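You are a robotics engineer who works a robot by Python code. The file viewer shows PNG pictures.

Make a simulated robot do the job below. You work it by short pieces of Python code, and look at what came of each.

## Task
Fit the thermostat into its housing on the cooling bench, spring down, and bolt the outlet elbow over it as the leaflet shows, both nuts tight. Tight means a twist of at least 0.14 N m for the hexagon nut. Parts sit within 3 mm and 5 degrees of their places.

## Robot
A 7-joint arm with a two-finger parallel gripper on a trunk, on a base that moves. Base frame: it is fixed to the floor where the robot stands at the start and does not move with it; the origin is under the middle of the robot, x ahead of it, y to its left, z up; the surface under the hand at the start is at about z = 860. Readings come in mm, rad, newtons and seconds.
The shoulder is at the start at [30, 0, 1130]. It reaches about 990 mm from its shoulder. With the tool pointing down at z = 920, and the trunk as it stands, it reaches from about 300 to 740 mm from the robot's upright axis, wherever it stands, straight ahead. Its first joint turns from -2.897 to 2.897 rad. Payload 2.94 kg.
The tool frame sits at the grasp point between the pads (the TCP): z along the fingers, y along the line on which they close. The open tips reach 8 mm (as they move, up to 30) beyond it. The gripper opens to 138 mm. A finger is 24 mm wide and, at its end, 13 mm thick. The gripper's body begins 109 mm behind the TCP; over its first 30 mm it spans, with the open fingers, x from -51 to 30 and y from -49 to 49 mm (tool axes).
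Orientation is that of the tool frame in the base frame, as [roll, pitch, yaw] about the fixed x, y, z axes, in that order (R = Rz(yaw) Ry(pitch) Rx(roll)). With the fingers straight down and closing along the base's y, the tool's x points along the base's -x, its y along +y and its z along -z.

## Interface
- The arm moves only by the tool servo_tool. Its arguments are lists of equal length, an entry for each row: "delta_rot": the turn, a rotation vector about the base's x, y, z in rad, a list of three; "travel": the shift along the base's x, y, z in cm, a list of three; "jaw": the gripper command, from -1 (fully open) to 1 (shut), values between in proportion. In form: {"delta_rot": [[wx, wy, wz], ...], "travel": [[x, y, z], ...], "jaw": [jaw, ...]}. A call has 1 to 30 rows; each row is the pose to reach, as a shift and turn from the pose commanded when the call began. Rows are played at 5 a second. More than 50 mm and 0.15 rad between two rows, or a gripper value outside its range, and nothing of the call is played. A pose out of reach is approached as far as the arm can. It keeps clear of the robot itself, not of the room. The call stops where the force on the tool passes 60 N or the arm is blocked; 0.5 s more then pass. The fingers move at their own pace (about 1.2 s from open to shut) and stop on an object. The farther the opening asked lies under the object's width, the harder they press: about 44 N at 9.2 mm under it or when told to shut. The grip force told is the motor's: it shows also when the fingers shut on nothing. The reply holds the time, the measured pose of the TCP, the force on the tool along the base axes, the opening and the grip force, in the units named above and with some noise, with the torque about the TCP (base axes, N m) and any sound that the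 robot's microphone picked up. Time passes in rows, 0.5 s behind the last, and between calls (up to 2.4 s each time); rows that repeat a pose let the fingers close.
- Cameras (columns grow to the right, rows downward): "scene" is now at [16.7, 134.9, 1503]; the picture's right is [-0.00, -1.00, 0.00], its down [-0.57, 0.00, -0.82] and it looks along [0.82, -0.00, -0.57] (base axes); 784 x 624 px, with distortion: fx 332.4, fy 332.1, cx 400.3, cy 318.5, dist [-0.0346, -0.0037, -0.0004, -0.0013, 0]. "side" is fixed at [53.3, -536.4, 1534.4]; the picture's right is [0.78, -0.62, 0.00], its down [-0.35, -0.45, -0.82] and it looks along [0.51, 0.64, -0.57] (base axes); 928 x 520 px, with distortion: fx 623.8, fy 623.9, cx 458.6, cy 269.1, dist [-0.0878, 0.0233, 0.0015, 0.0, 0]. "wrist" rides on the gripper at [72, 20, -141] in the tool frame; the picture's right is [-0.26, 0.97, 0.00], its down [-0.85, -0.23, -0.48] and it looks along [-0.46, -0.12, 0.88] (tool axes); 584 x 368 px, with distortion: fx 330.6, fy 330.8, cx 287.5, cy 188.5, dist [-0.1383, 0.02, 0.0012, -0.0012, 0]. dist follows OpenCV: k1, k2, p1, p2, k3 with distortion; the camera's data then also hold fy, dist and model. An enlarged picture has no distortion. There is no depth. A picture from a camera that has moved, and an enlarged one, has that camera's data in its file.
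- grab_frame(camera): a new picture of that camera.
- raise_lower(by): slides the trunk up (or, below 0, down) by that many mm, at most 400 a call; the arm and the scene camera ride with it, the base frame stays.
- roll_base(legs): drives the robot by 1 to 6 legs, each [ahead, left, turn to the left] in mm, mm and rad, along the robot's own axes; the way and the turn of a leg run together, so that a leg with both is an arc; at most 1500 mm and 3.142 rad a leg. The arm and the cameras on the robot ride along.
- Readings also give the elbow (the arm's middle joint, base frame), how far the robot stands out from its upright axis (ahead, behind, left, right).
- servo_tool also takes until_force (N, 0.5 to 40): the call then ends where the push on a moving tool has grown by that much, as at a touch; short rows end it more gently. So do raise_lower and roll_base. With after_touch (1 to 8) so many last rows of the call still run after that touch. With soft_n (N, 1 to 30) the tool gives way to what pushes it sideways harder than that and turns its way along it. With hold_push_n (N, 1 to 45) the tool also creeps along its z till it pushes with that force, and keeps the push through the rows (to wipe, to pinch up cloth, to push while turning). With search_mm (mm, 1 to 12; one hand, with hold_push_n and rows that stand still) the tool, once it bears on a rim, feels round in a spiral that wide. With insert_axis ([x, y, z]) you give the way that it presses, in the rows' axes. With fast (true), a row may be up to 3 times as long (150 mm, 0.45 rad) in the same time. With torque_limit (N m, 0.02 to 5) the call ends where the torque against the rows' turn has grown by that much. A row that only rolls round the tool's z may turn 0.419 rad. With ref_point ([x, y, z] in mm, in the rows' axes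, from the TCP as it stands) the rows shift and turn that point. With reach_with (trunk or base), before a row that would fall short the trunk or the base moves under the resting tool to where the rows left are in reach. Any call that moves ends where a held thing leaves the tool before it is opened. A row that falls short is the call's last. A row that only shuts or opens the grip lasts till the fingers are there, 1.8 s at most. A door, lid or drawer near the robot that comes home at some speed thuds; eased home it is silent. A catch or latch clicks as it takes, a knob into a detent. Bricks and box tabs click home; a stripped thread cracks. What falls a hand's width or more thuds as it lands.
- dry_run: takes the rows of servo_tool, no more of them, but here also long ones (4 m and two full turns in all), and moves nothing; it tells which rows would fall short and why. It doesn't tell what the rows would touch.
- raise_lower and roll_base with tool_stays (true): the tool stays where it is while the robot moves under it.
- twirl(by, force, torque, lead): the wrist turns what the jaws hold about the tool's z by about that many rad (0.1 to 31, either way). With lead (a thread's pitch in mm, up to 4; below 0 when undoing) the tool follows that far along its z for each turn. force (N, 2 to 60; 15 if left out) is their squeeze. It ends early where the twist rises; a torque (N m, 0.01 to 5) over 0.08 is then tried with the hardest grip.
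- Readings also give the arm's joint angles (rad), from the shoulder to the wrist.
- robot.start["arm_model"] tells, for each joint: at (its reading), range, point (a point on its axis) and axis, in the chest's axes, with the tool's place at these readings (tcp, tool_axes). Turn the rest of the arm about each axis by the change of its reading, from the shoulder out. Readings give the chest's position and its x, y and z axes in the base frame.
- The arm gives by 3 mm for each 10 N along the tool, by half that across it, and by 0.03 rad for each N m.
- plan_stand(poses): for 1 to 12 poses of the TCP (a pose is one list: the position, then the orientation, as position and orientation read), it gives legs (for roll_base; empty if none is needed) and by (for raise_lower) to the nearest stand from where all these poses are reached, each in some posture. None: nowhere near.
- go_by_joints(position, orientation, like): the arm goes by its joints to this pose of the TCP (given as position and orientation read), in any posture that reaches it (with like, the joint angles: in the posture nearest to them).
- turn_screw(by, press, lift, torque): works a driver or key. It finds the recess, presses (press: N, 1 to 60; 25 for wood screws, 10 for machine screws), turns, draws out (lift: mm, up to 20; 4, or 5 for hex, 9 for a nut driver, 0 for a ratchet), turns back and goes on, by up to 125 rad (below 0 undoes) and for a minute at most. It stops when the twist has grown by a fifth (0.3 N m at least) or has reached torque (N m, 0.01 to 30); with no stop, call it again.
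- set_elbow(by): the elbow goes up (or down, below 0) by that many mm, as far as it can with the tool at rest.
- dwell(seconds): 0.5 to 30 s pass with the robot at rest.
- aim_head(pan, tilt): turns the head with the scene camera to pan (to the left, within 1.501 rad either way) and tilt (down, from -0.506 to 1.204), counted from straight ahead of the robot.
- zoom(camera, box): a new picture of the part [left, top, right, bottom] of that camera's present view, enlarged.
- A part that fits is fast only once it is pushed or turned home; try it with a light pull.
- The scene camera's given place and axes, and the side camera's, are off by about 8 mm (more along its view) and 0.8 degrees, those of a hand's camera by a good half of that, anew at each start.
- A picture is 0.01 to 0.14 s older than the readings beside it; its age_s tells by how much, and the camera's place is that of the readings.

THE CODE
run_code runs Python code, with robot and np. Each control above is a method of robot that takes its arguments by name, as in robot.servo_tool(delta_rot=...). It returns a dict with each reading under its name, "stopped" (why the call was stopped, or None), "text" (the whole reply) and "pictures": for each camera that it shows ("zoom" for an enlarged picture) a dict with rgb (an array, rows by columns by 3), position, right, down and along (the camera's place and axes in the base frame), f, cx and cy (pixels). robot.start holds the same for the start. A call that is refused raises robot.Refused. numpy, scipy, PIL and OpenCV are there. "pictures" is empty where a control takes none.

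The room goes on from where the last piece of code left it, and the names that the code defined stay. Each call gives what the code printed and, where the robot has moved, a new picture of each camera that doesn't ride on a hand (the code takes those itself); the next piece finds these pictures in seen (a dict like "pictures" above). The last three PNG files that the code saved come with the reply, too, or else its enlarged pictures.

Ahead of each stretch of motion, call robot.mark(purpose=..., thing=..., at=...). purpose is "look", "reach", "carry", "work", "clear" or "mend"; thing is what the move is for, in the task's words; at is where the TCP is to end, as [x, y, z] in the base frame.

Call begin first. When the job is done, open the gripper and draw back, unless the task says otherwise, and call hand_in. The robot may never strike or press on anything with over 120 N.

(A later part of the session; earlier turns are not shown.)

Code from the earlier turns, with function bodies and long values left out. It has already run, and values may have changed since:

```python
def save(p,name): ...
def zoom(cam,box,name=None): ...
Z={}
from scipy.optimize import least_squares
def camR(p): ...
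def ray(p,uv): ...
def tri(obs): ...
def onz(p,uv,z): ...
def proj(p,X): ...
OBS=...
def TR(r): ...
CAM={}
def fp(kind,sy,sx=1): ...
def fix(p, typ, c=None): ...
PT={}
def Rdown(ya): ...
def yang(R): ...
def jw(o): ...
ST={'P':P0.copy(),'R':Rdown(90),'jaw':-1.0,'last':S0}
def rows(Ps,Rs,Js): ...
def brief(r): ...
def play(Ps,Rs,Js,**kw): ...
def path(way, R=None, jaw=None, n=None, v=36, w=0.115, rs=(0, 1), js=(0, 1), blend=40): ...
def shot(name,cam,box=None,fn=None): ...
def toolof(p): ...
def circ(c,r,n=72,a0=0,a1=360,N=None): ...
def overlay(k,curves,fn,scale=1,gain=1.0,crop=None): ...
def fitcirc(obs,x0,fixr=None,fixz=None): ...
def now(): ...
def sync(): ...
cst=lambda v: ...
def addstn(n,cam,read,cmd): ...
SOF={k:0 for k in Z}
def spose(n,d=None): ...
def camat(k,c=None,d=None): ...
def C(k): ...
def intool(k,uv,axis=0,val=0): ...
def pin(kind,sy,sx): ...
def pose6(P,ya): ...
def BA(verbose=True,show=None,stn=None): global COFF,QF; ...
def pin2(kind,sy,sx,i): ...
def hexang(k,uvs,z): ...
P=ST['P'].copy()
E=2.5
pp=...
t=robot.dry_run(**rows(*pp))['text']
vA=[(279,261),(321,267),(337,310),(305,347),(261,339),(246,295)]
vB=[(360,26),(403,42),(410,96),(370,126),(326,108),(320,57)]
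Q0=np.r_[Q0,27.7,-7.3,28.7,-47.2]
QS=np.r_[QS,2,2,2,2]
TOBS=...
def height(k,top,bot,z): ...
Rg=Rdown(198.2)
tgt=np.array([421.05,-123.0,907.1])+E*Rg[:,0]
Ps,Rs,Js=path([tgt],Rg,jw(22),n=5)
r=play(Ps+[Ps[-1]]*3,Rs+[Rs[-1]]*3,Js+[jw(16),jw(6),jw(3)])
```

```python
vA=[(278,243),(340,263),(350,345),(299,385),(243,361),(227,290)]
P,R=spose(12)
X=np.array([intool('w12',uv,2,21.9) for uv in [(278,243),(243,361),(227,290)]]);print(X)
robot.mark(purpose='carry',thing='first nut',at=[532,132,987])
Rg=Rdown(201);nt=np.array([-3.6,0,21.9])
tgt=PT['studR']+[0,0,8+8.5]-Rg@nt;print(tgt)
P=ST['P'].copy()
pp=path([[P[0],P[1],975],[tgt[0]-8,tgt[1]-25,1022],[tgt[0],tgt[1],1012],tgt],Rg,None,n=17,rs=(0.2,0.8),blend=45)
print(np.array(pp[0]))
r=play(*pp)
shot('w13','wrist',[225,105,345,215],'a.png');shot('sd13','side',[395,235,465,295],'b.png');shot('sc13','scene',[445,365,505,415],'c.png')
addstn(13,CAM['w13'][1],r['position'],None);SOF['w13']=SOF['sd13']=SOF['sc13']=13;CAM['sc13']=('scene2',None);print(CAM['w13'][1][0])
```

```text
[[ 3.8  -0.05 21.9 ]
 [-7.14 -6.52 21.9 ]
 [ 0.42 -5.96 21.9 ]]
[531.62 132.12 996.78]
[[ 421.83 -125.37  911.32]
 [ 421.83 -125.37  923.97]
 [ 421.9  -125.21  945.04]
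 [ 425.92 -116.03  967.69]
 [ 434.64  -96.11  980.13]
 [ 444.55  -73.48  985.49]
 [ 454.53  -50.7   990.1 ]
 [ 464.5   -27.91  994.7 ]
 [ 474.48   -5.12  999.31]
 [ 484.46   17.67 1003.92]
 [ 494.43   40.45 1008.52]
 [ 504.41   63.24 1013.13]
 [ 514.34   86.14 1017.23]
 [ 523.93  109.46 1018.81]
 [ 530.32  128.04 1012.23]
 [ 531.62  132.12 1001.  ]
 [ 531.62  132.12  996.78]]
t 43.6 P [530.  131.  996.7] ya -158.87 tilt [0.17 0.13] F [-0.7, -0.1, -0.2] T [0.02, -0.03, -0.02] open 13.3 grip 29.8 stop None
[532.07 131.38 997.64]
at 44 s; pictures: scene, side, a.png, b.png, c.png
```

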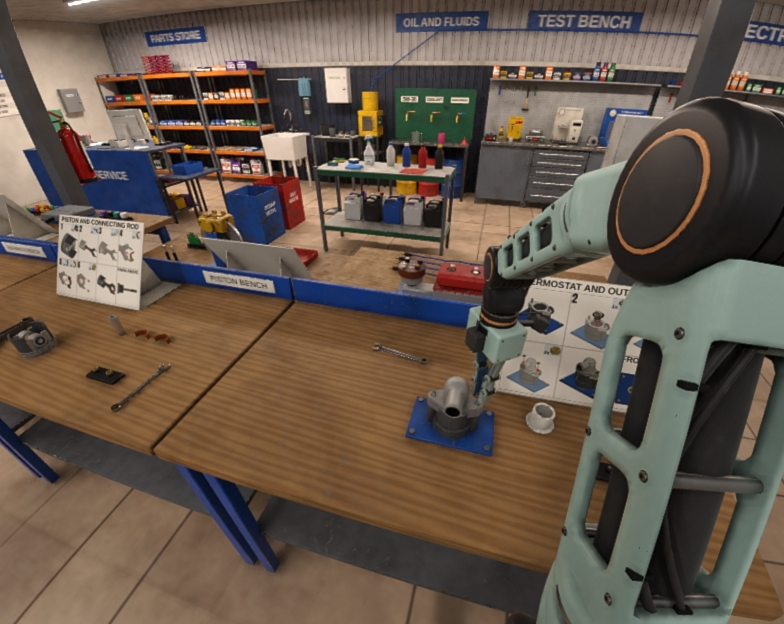

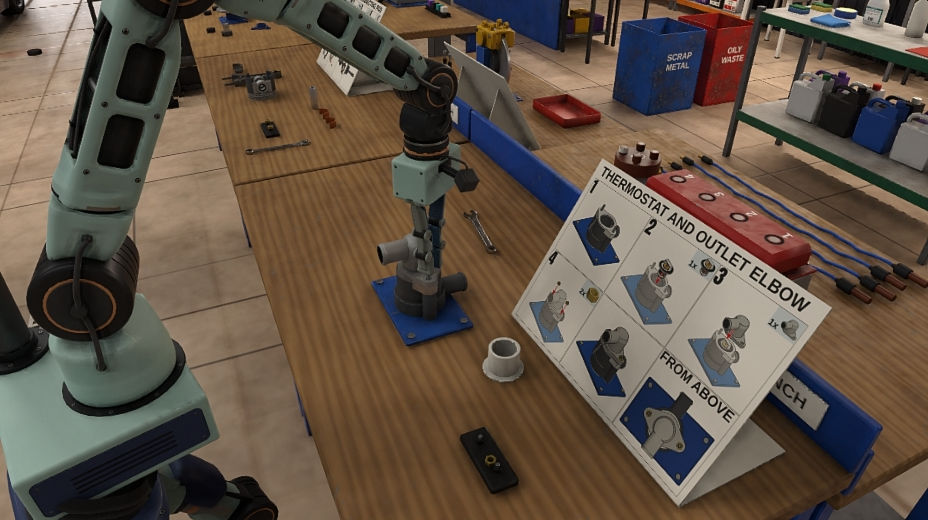

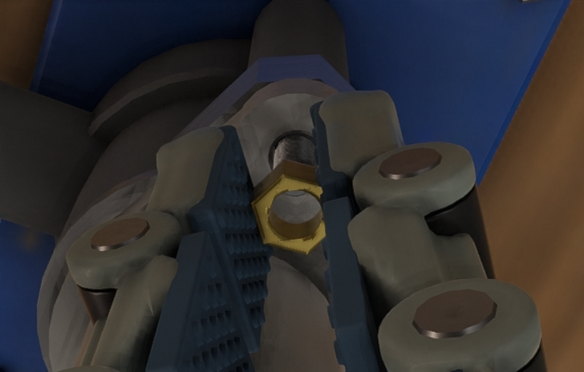

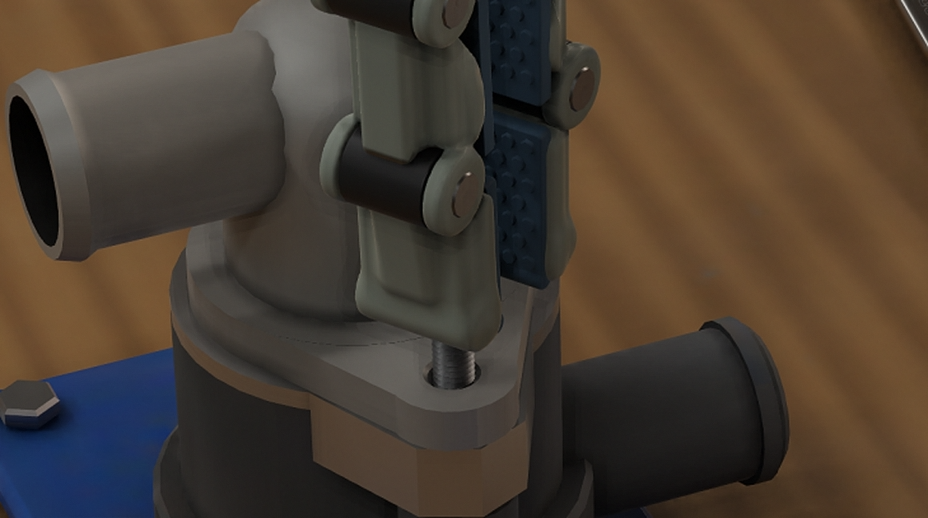

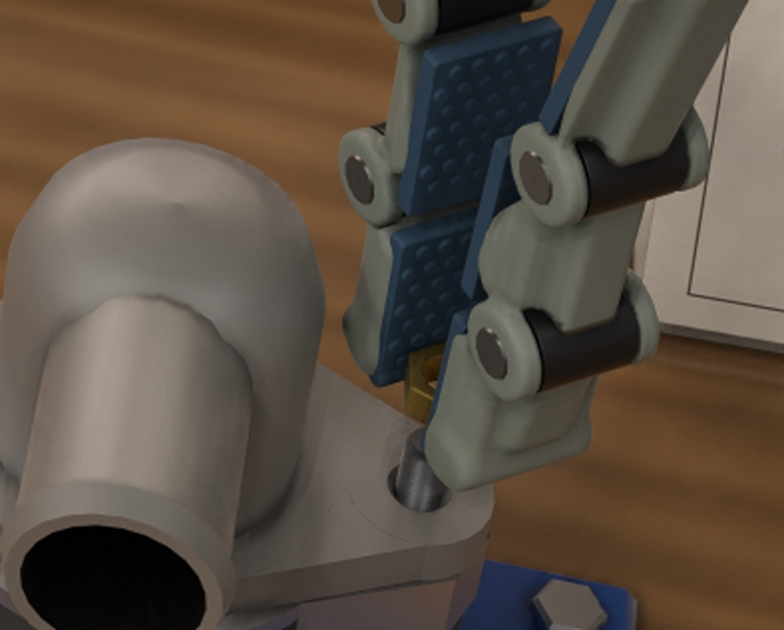

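```python
def gsave(k,fn,g=1.6,scale=1,crop=None): overlay(k,[],fn,scale,g,crop)
shot('w13z','wrist',[237,128,335,190]);shot('w13f','wrist',[130,60,450,262]);shot('sc13b','scene',[400,370,520,460])
for k in ('w13z','w13f','sc13b'): SOF[k]=13
CAM['sc13b']=('scene2',None)
gsave('w13z','a.png',1.7,3,(180,60,420,372));gsave('w13f','b.png',1.4,2);gsave('sc13b','c.png',1.2)
```

```text
at 44 s; pictures: a.png, b.png, c.png
```

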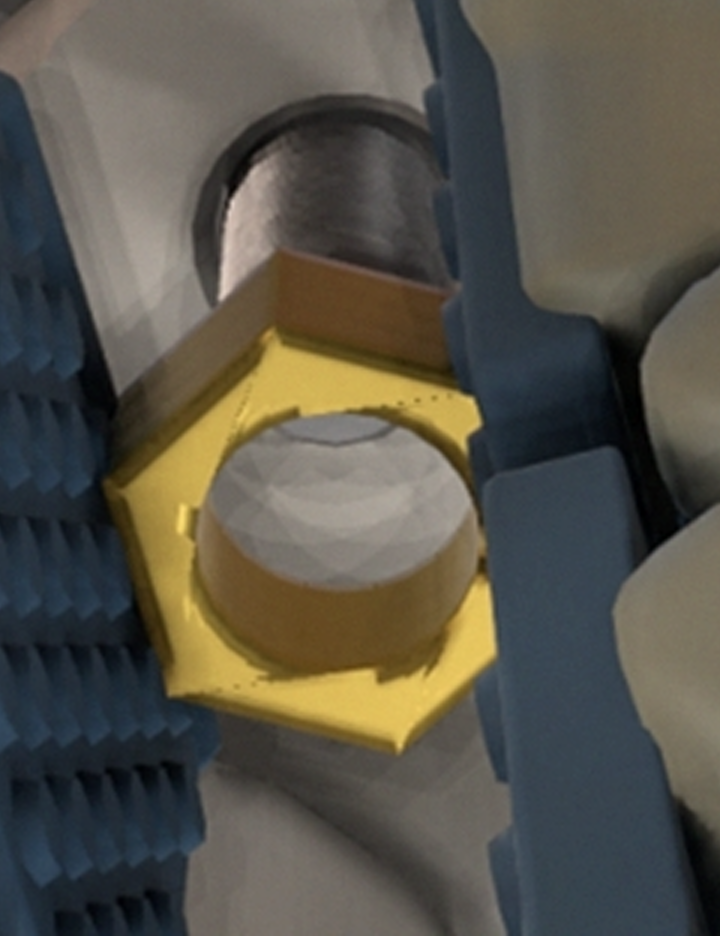

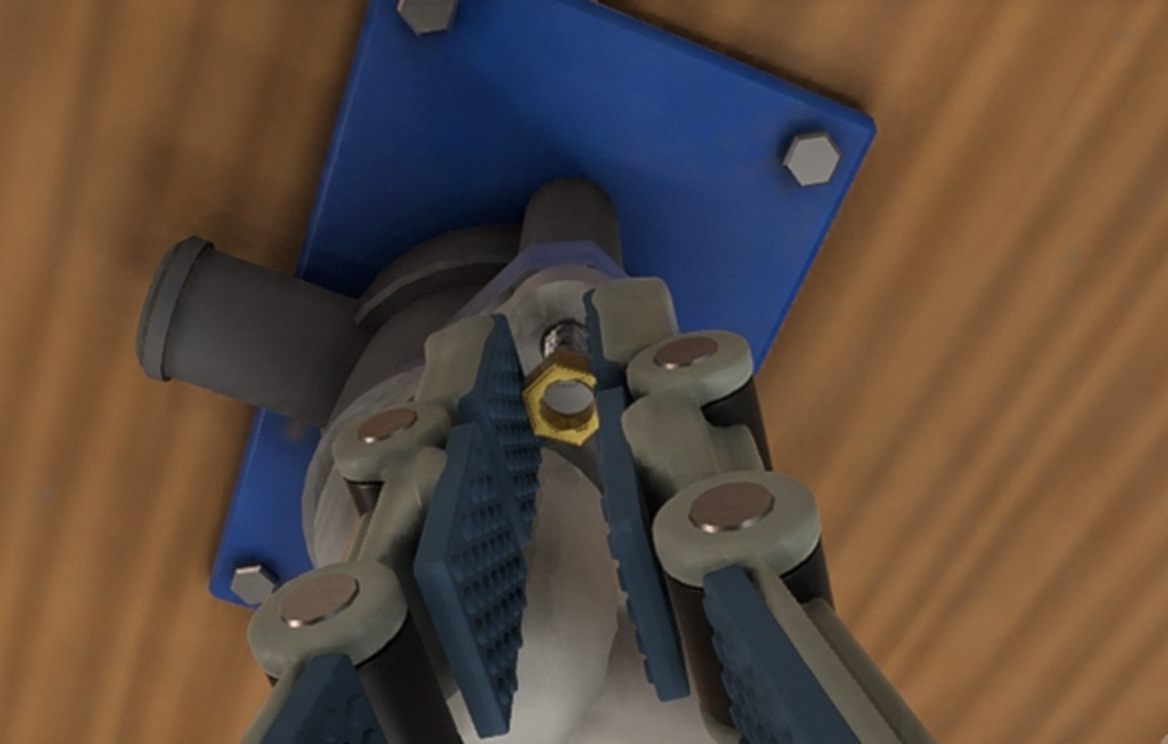

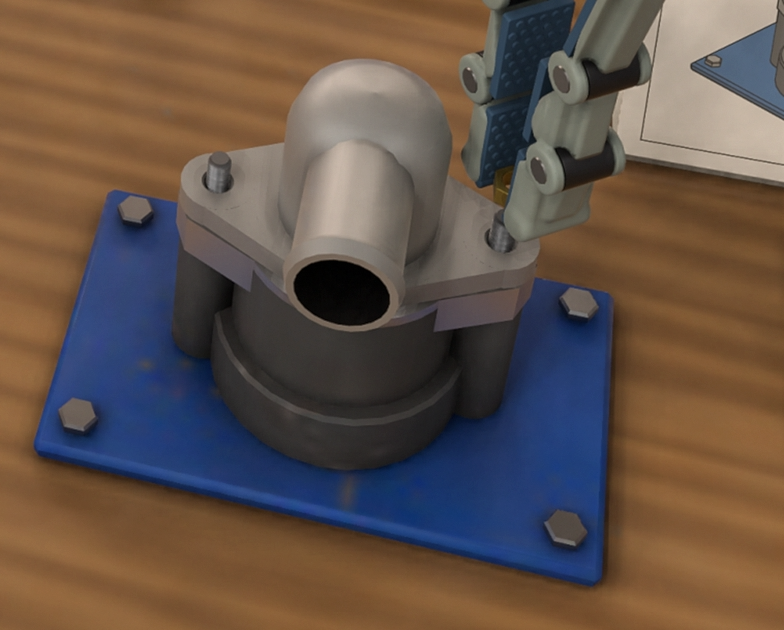

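```python
def us(uv,s,o=(0,0)): return ((uv[0]+.5)/s-.5+o[0],(uv[1]+.5)/s-.5+o[1])
OBS['boltNR']+=[('w13f',us((812,158),2)),('sc13b',(565,527))];OBS['boltFL']+=[('w13f',us((252,582),2)),('sc13b',(135,209))]
OBS['boltFR'].append(('sc13b',(579,302)));OBS['boltNL'].append(('sc13b',(77,414)));OBS['studL'].append(('sc13b',(220,159)))
Q0=np.r_[Q0,20.2,-8.2,21.2,-48.3];QS=np.r_[QS,2,2,2,2]
TOBS+=[('w13f',us((685,352),2),pin2('d',1,1,20)),('w13f',us((387,425),2),pin2('d',-1,1,20)),('w13f',us((731,505),2),pin2('m',1,1,20)),('w13f',us((320,600),2),pin2('m',-1,1,20)),
('sd13',(467,195),pin2('d',1,1,20)),('sd13',(583,88),pin2('d',-1,1,20)),('sc13',(492,353),pin2('d',1,-1,20)),('sc13',(535,177),pin2('m',1,-1,20)),('sc13',(359,181),pin2('d',-1,-1,20)),
('sd12',(457,256),pin2('d',1,1,20)),('sd12',(460,102),pin2('m',1,1,20)),('sd12',(572,109),pin2('d',-1,1,20))]
OBS['nutB'].append(('sd12',(503,436)))
BA(show=['studL','studR','sbR'])
o=(180,60)
top=[us(u,3,o) for u in [(273,330),(105,483),(168,697),(401,753)]]
def fitnut(k,top,angs,bot=None):
    P,R=spose(SOF[k])
    def pts(x): return np.array([[x[0]+7.5*np.cos(np.radians(a)+x[3]),x[1]+7.5*np.sin(np.radians(a)+x[3]),x[2]] for a in angs])
    def res(x): return np.r_[(proj(C(k),P+pts(x)@R.T)-np.array(top)).ravel(),x[1]/0.15,(x[2]-ZN0)/0.6]
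    s=least_squares(res,[-3,0,22,0]);print('nut in tool',s.x,'res',s.fun);return s.x
P,R=spose(12);ZN0=(R.T@(PT['nutA']-P))[2];print('z from grasp',ZN0)
nf=fitnut('w13z',top,[0,-60,-120,180])
P,R=spose(13);nw=P+R@nf[:3];print('nut top',nw,'stud',PT['studR'],'d',PT['studR']-nw)
overlay('w13z',[circ(nw,4.2,30),circ(nw-[0,0,8],4.2,30),circ(PT['studR'],3.3,30),circ(PT['studR']-[0,0,10.7],4,30),circ(PT['studR']-[0,0,1],4,30)],'a.png',3,1.7,(180,60,420,372))
overlay('sc13',[circ(nw,7.5,7,yang(R)+90,yang(R)+450),circ(nw-[0,0,8],7.5,7,yang(R)+90,yang(R)+450),circ(PT['studR'],3.3,30),circ(PT['studR']-[0,0,10.7],4,30)],'b.png',3,1.7,(330,300,560,530))
```

```text
scene [5.54 4.69 1.04] [-0.29  0.08 -0.53]
side [-2.73  0.48  1.98] [-0.03  0.41  0.13]
wrist [ 1.34  2.92 -0.7 ] [ 0.2   0.12 -0.34]
scene2 [5.58 5.27 1.39] [-0.25  0.08 -0.5 ]
fingers [ 13.24  82.75 -28.66  84.15 -68.24  11.77  69.47   7.97  19.54  -8.34  20.61 -48.49  40.09  -7.25  40.92 -46.99  28.09  -7.02  28.74 -46.69  19.97  -8.22
  21.   -48.1 ]
studL [554.   226.42 958.3 ] +- [0.31 0.33 0.64]
studR [530.36 135.4  958.31] +- [0.32 0.32 0.64]
sbR [529.81 134.98 939.06] +- [0.36 0.32 0.68]
stn 12 [ 422.62 -126.5   907.09] ya -161.88 [ 0.06 -0.04] -cam [-1.05  0.1  -1.24] -read [1.02 0.6  1.89]
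stn 13 [531.02 131.34 997.13] ya -158.89 [0.26 0.1 ] -cam [-1.05 -0.03 -0.51] -read [1.02 0.34 0.43]
big res [('nutA', 'sd_n', [-0.7, 2.3]), ('tool', 'sc_g', [-4.3, -2.0])]
z from grasp 21.890392044981727
nut in tool [-3.59 -0.07 21.95  0.  ] res [ 0.7  -1.24 -0.56  0.89  0.44  0.13 -0.3   0.18 -0.48  0.1 ]
nut top [529.9  134.75 975.18] stud [530.36 135.4  958.31] d [  0.46   0.65 -16.86]
at 44 s; pictures: a.png, b.png
```

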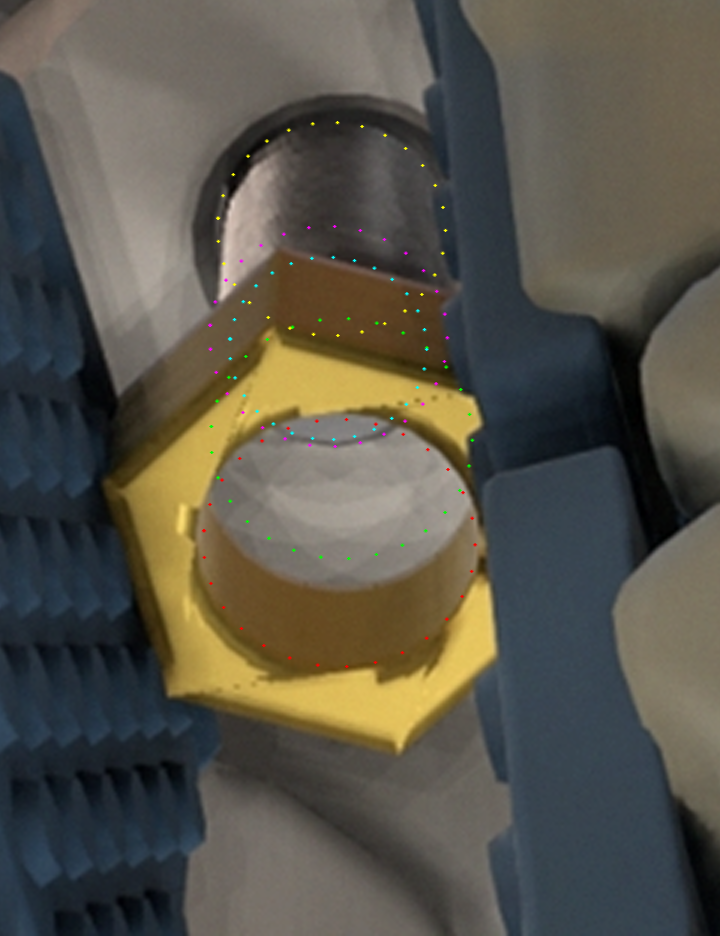

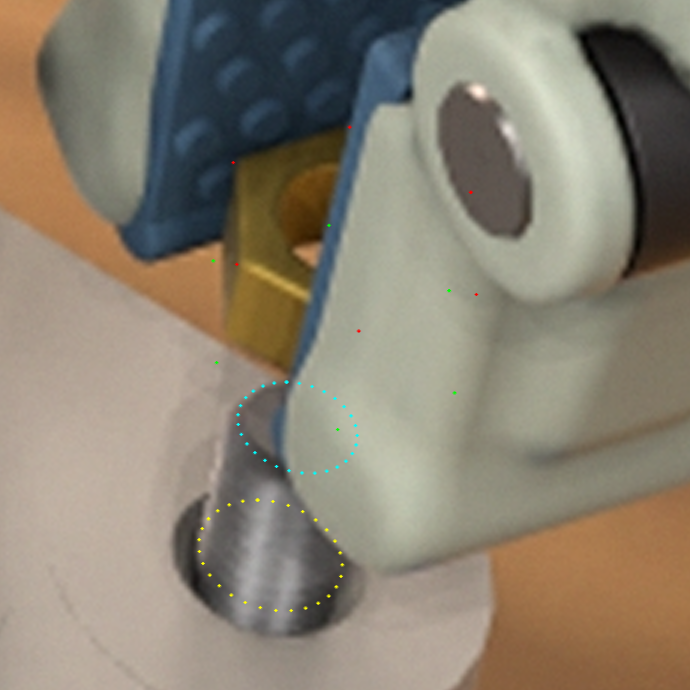

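```python
ST['P'],ST['R']=spose(13)
P=ST['P'].copy();x,y=P[0]+0.45,P[1]+0.75
Ps=[[x,y,P[2]-d] for d in (2,5,7.5,9,10,11,12,13,14,15)]
r=play(Ps,[ST['R']]*len(Ps),[ST['jaw']]*len(Ps),until_force=3.5)
def look(n,wbox=[237,128,335,190]):
    shot(f'w{n}z','wrist',wbox);shot(f'w{n}f','wrist',[130,40,450,242]);shot(f'sd{n}','side',SDB);shot(f'sc{n}','scene',SCB)
    addstn(n,CAM[f'w{n}z'][1],ST['last']['position'],None)
    for k in (f'w{n}z',f'w{n}f',f'sd{n}',f'sc{n}'): SOF[k]=n
    CAM[f'sc{n}']=('scene2',None);print('cam pose',CAM[f'w{n}z'][1][0])
    gsave(f'w{n}z','a.png',1.6,2,(120,40,480,372));gsave(f'sd{n}','b.png',1.5);gsave(f'sc{n}','c.png',1.4)
SDB=[395,235,465,295];SCB=[445,365,505,415]
look(14)
```

```text
t 46.0 P [530.8 131.5 982.3] ya -158.87 tilt [0.17 0.13] F [-1.3, 0.9, 0.3] T [-0.02, 0.04, 0.02] open 13.3 grip 30.7 stop None
cam pose [531.59 132.45 982.66]
at 46 s; pictures: scene, side, a.png, b.png, c.png
```

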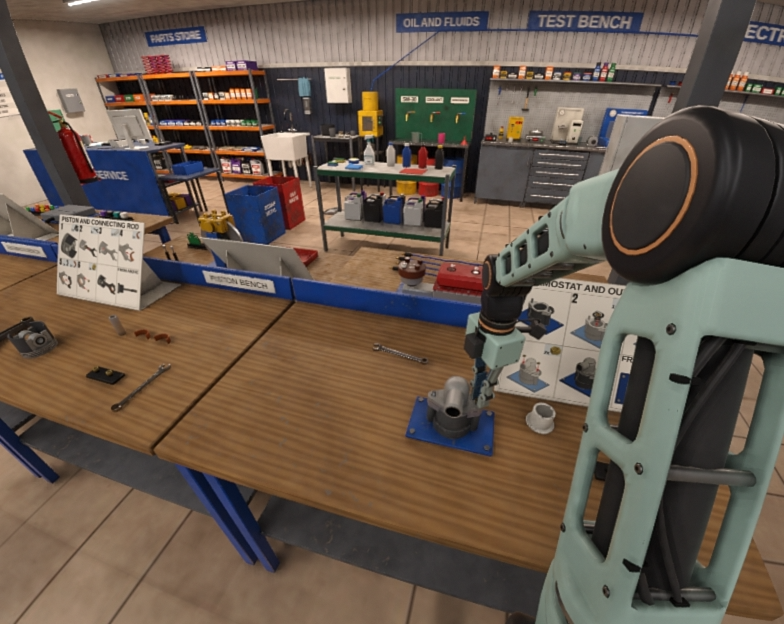

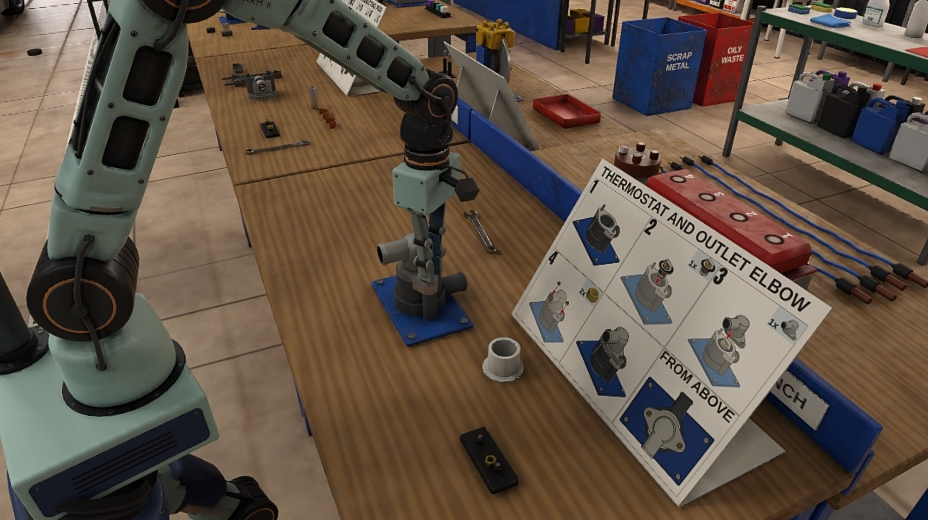

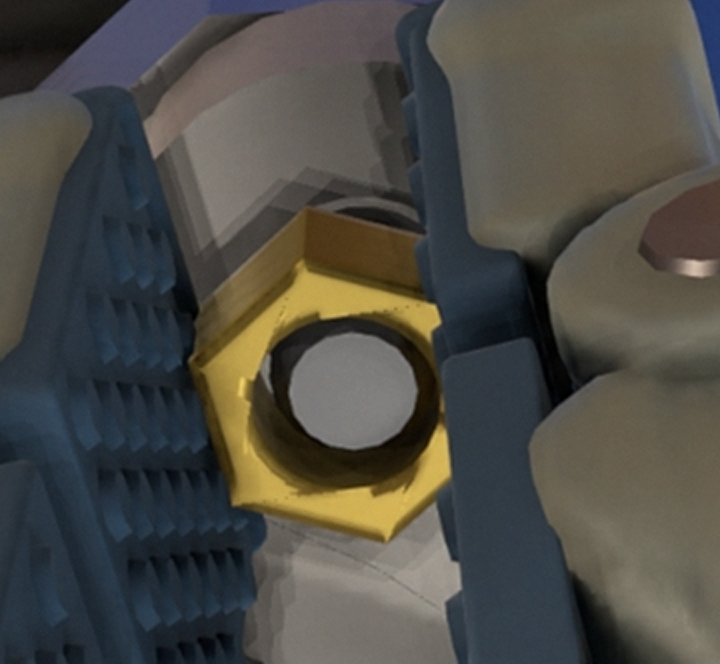

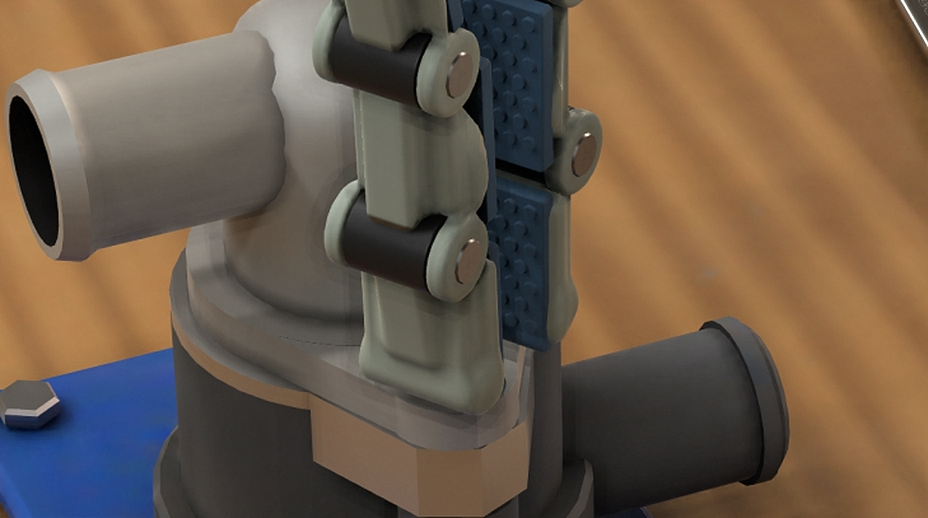

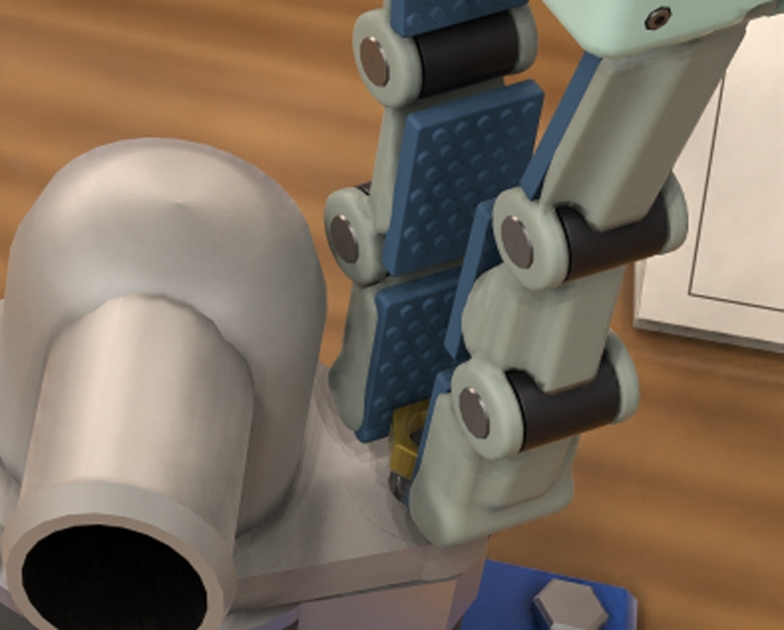

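```python
P=ST['P'].copy();x,y=P[0]-0.25,P[1]-0.05
Ps=[[x,y,P[2]-d] for d in (0.7,1.4,2.1,2.8,3.5,4.2,4.9,5.6,6.3,7.0)]
r=play(Ps,[ST['R']]*len(Ps),[ST['jaw']]*len(Ps),until_force=4)
look(15)
```

```text
time: 47.5
position: [531.2, 133.3, 981.0]
orientation: [-3.14, 0.003, -1.202]
contact_force: [-2.2, 0.5, 0.1]
torque: [0.04, 0.09, 0.05]
opening: 13.3
grip_force: 30.4
joint angles: [0.34, 0.401, 0.304, 1.878, -0.148, 0.883, -1.901]
elbow: [236.9, 123.9, 1448.1]
joints allow a turn about the tool's z of: [5.934, -1.92]
trunk travel left (down, up): [-350.0, 104.0]
robot x, y, heading: [43.9, 170.8, 0.003]
stands out: [542.0, 283.0, 283.0, 283.0]
chest position: [44.0, 169.5, 1129.7]
chest axes: [[1.0, 0.003, 0.0003], [-0.003, 1.0, -0.0001], [-0.0003, 0.0001, 1.0]]
head pan, tilt: [-0.002, 0.607]
stopped in row 5: the force on the tool changed by as much as was asked; the commanded pose now lies on the row's line, as far along as the tool got
t 47.5 P [531.2 133.3 981. ] ya -158.87 tilt [0.02 0.19] F [-2.2, 0.5, 0.1] T [0.04, 0.09, 0.05] open 13.3 grip 30.4 stop stopped in row 5: the force on the tool changed by as much as was asked; the commanded pose now lies on the row's line, as far along as the tool got
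cam pose [531.77 131.08 981.53]
at 48 s; pictures: scene, side, a.png, b.png, c.png
```

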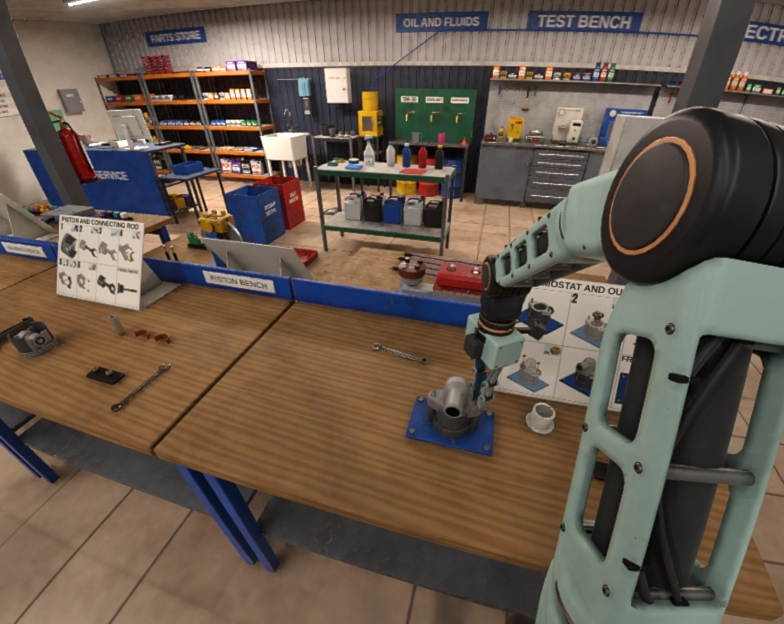

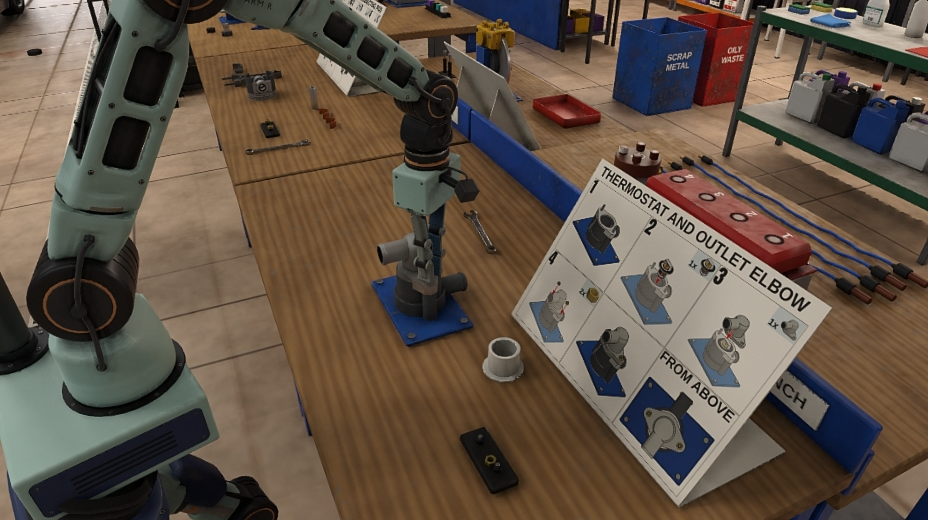

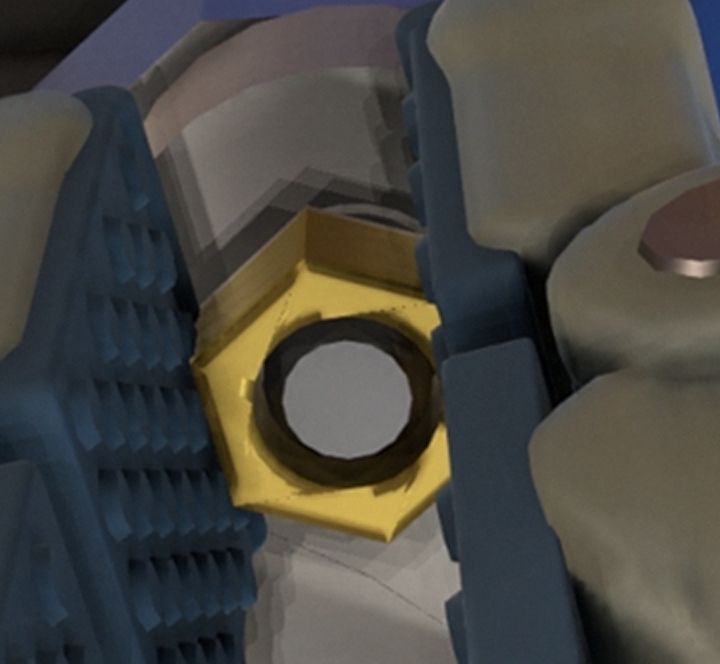

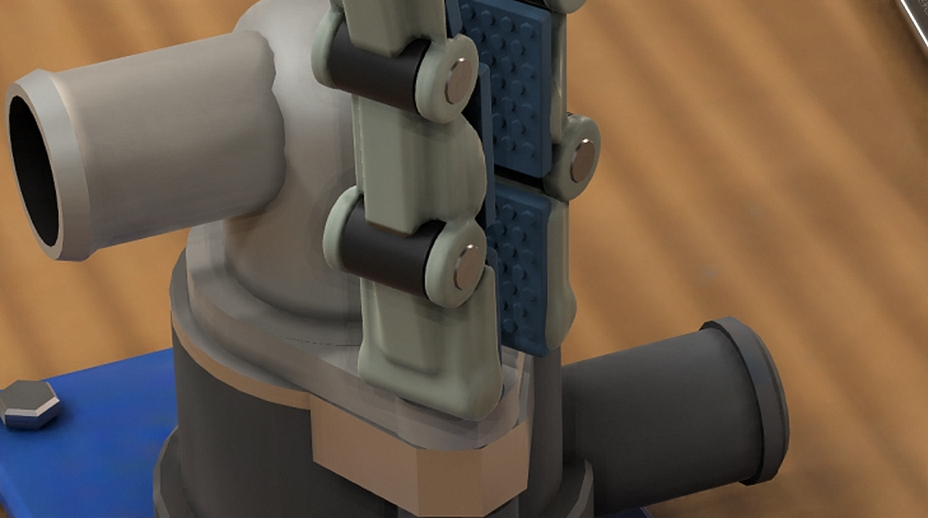

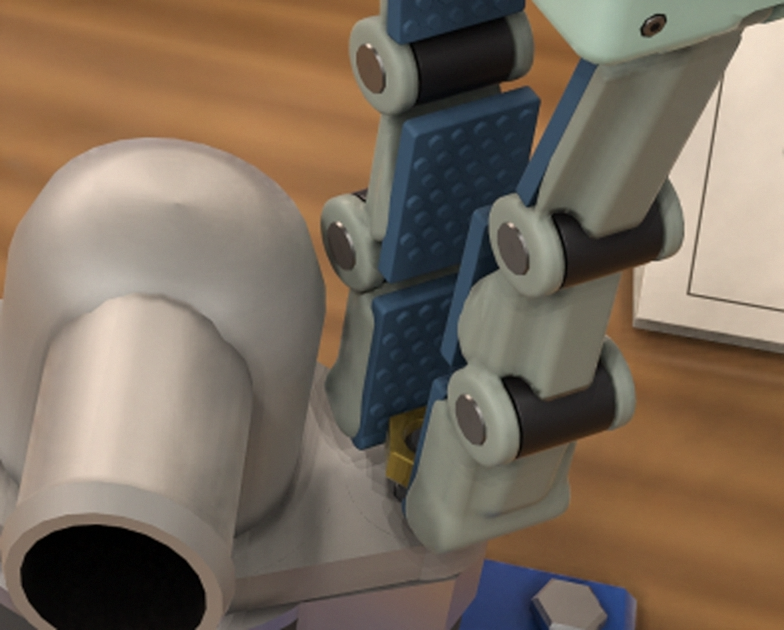

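```python
robot.mark(purpose='work',thing='first nut',at=[532,132,977])
Rtilt=spose(13)[1]
ST['R']=Rtilt.copy();ST['P']=np.array([531.95,132.0,981.0])
AX=np.array([530.36,135.4]);NT=np.array([-3.59,0,25.0])
def npose(ya,z,ax=None):
    ax=AX if ax is None else ax
    R=Rdown(ya);o=R@NT
    return np.array([ax[0]-o[0],ax[1]-o[1],z]),R
def seq(L):
    ps=[npose(a,z) for a,z,j in L];return [p[0] for p in ps],[p[1] for p in ps],[j for a,z,j in L]
G=jw(5)
L=[(201.1,980.3,G)]+[(a,980.3-0.06*(i+1),G) for i,a in enumerate([190,172,153,135.5])]
try: r=play(*seq(L),torque_limit=0.15)
except robot.Refused as e: print('refused',e)
look(16)
```

```text
t 48.9 P [527.2 133.3 980.8] ya 135.47 tilt [0.06 0.11] F [-0.7, 1.6, 2.2] T [0.06, 0.05, -0.03] open 13.3 grip 30.7 stop None
cam pose [527.38 133.4  981.03]
at 49 s; pictures: scene, side, a.png, b.png, c.png
```

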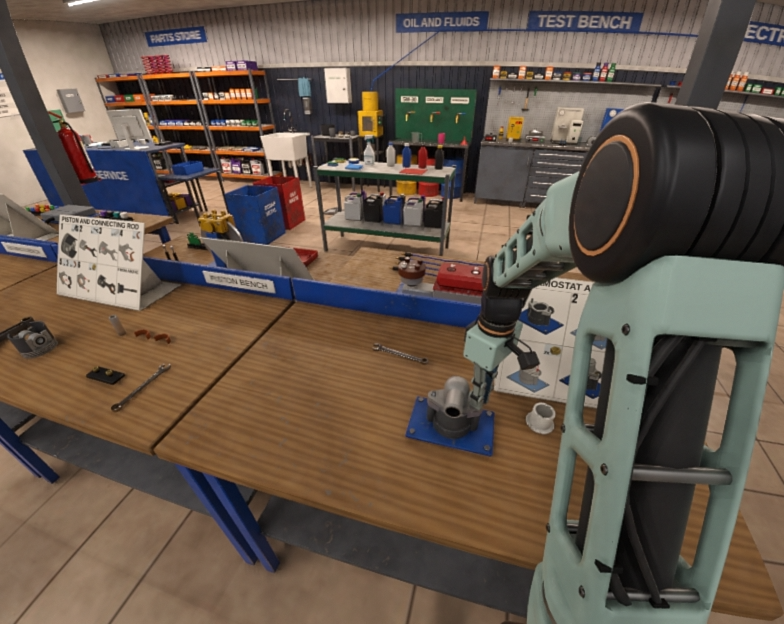

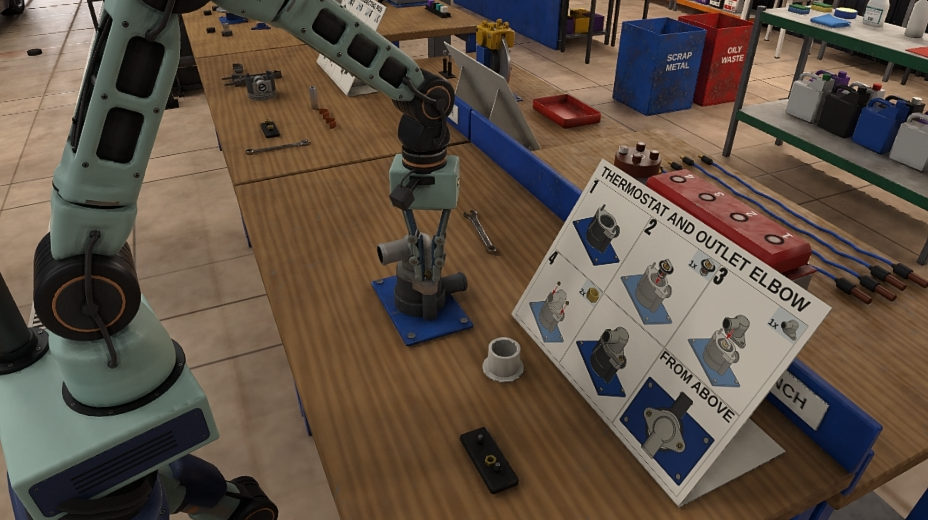

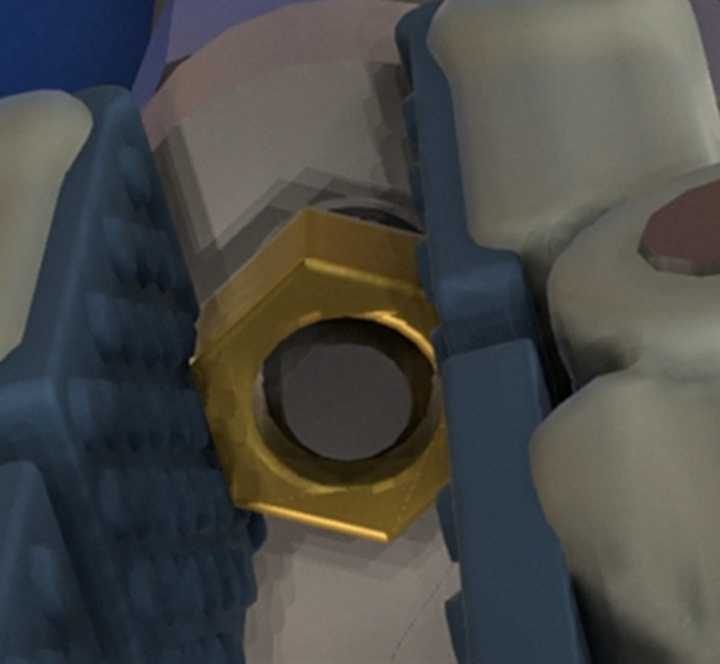

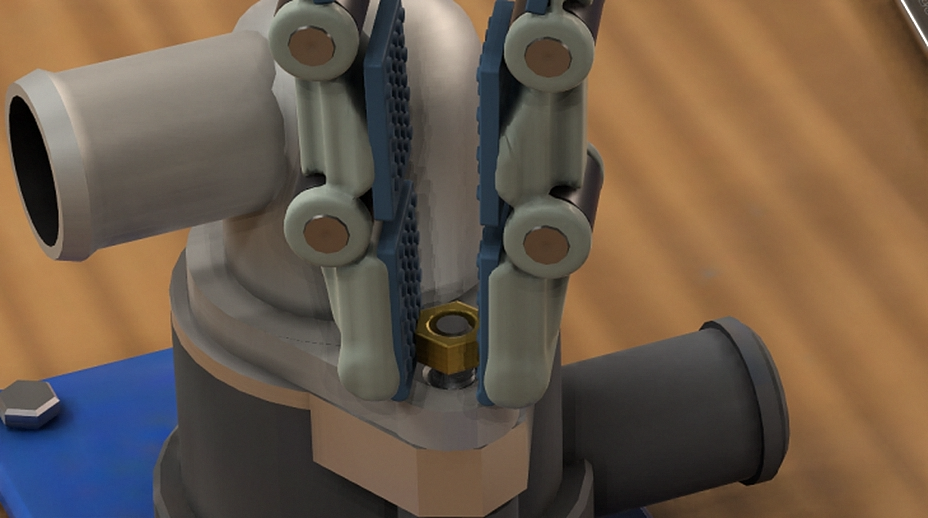

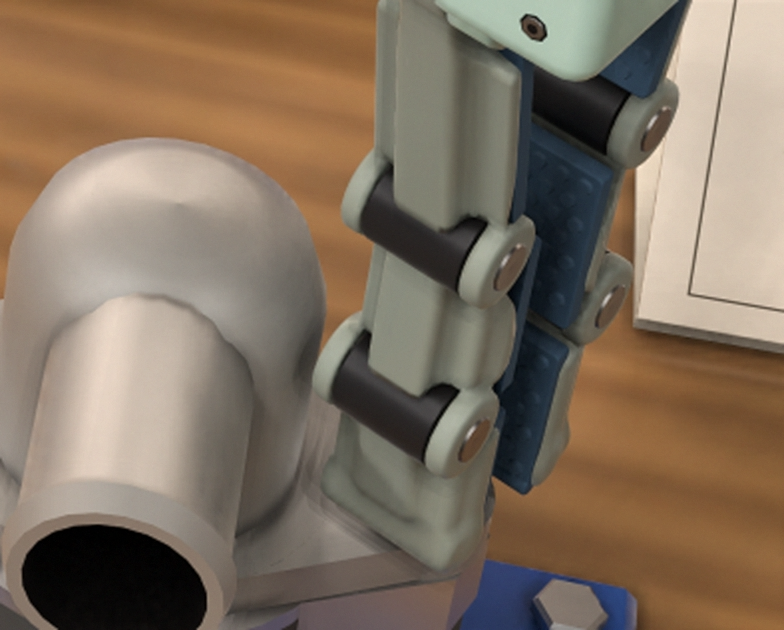

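```python
A0,A1=195.5,135.5;OP=jw(20.5);ZC=982.1
def cycle(z,lead=0.208,push=0.0,g=None):
    g=G if g is None else g
    return [(A1,z,OP),(A1+20,z,OP),(A1+43,z,OP),(A0,z,OP),(A0,z,g),(A0-20,z-lead/3-push,g),(A0-42,z-2*lead/3-push,g),(A1,z-lead-push,g)]
NS=1
L=[]
for i in range(2): L+=cycle(ZC,push=0.4);ZC-=0.208;NS+=1
r=play(*seq(L),torque_limit=0.15)
look(17)
```

```text
t 54.7 P [526.  132.6 981.4] ya 135.24 tilt [-0.31  0.23] F [-1.3, 1.1, -0.4] T [0.02, -0.01, 0.0] open 13.3 grip 33.7 stop None
cam pose [526.54 131.55 982.56]
at 55 s; pictures: scene, side, a.png, b.png, c.png
```

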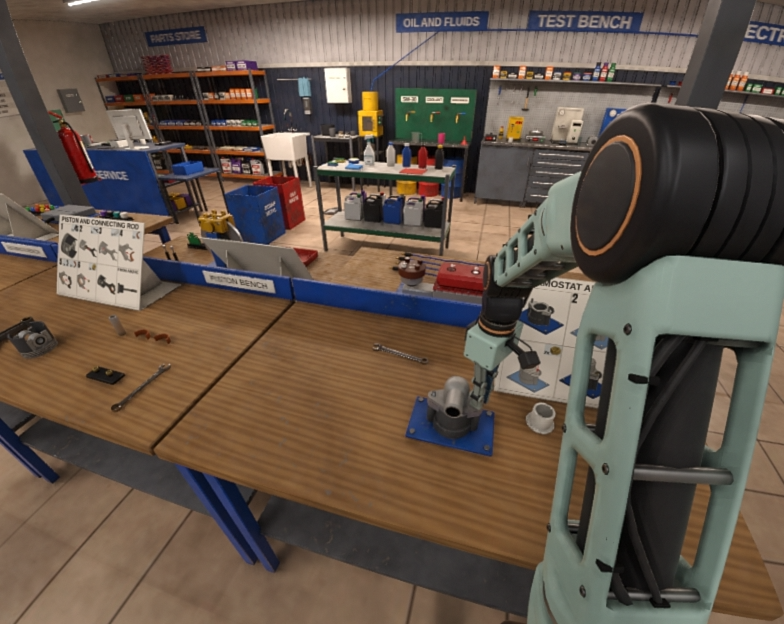

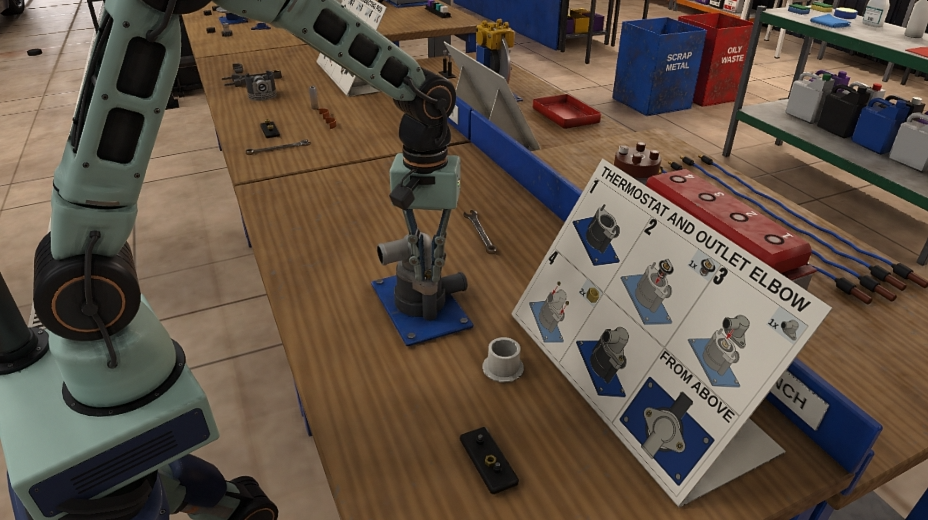

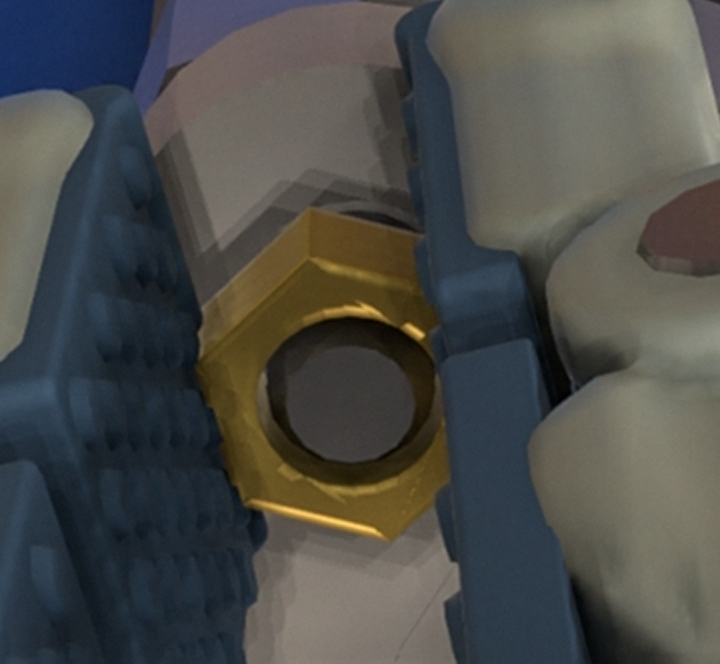

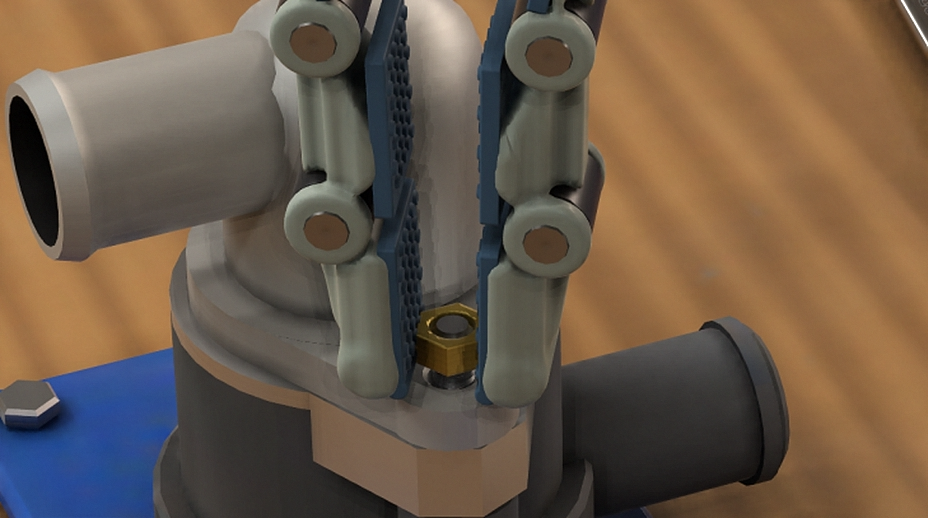

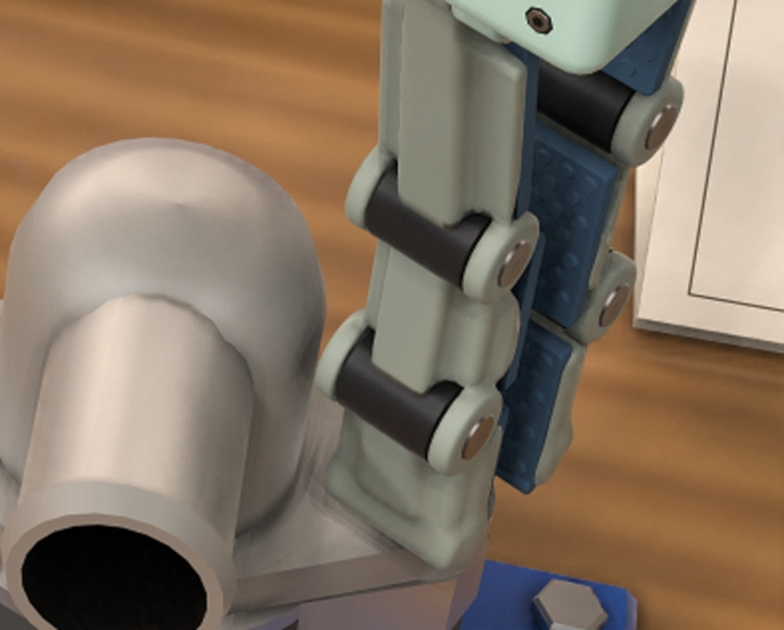

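```python
def nutrow(k):
    im=Z[k]['rgb'].astype(float)[280:420,425:472]
    m=(im[...,0]>1.25*im[...,2]+12)&(im[...,1]>1.9*im[...,2])
    ys=np.nonzero(m)[0];return np.percentile(ys,[1,50,99])+280,m.sum()
print(nutrow('sd16'),nutrow('sd17'))
print('px per mm',proj(C('sd16'),[PT['studR'],PT['studR']-[0,0,1]]))
def runs(n,**kw):
    global ZC,NS
    L=[]
    for i in range(n): L+=cycle(ZC,**kw);ZC-=0.208;NS+=1
    return play(*seq(L),torque_limit=0.12)
for i in range(4):
    r=runs(3,push=0.15)
    shot('tmp','side',SDB);print(NS,nutrow('tmp'))
    if r['stopped']: break
look(18)
```

```text
(array([305., 346., 371.]), np.int64(2173)) (array([307.  , 348.5 , 372.69]), np.int64(2132))
px per mm [[453.11 325.08]
 [453.25 329.48]]
t 63.4 P [525.5 132.3 981.6] ya 135.30 tilt [-0.27  0.02] F [-5.2, -1.2, 2.2] T [0.0, 0.04, 0.03] open 13.3 grip 33.2 stop None
6 (array([309., 353., 375.]), np.int64(2007))
t 72.1 P [525.8 133.  980.4] ya 135.35 tilt [ 0.02 -0.02] F [-2.4, -2.2, -0.5] T [-0.02, 0.06, 0.02] open 13.3 grip 33.6 stop None
9 (array([312., 357., 378.]), np.int64(1878))
t 80.4 P [527.1 132.6 980.4] ya 135.35 tilt [-0.1  -0.06] F [-3.2, -0.8, 0.1] T [-0.04, 0.05, -0.01] open 13.3 grip 33.5 stop None
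12 (array([316.77, 360.  , 381.  ]), np.int64(1778))
t 88.6 P [526.5 131.9 978.2] ya 135.47 tilt [-0.06 -0.02] F [-3.4, 2.1, 0.4] T [-0.09, 0.02, 0.04] open 13.3 grip 33.7 stop None
15 (array([323., 363., 384.]), np.int64(1660))
cam pose [526.98 131.81 978.72]
at 89 s; pictures: scene, side, a.png, b.png, c.png
```

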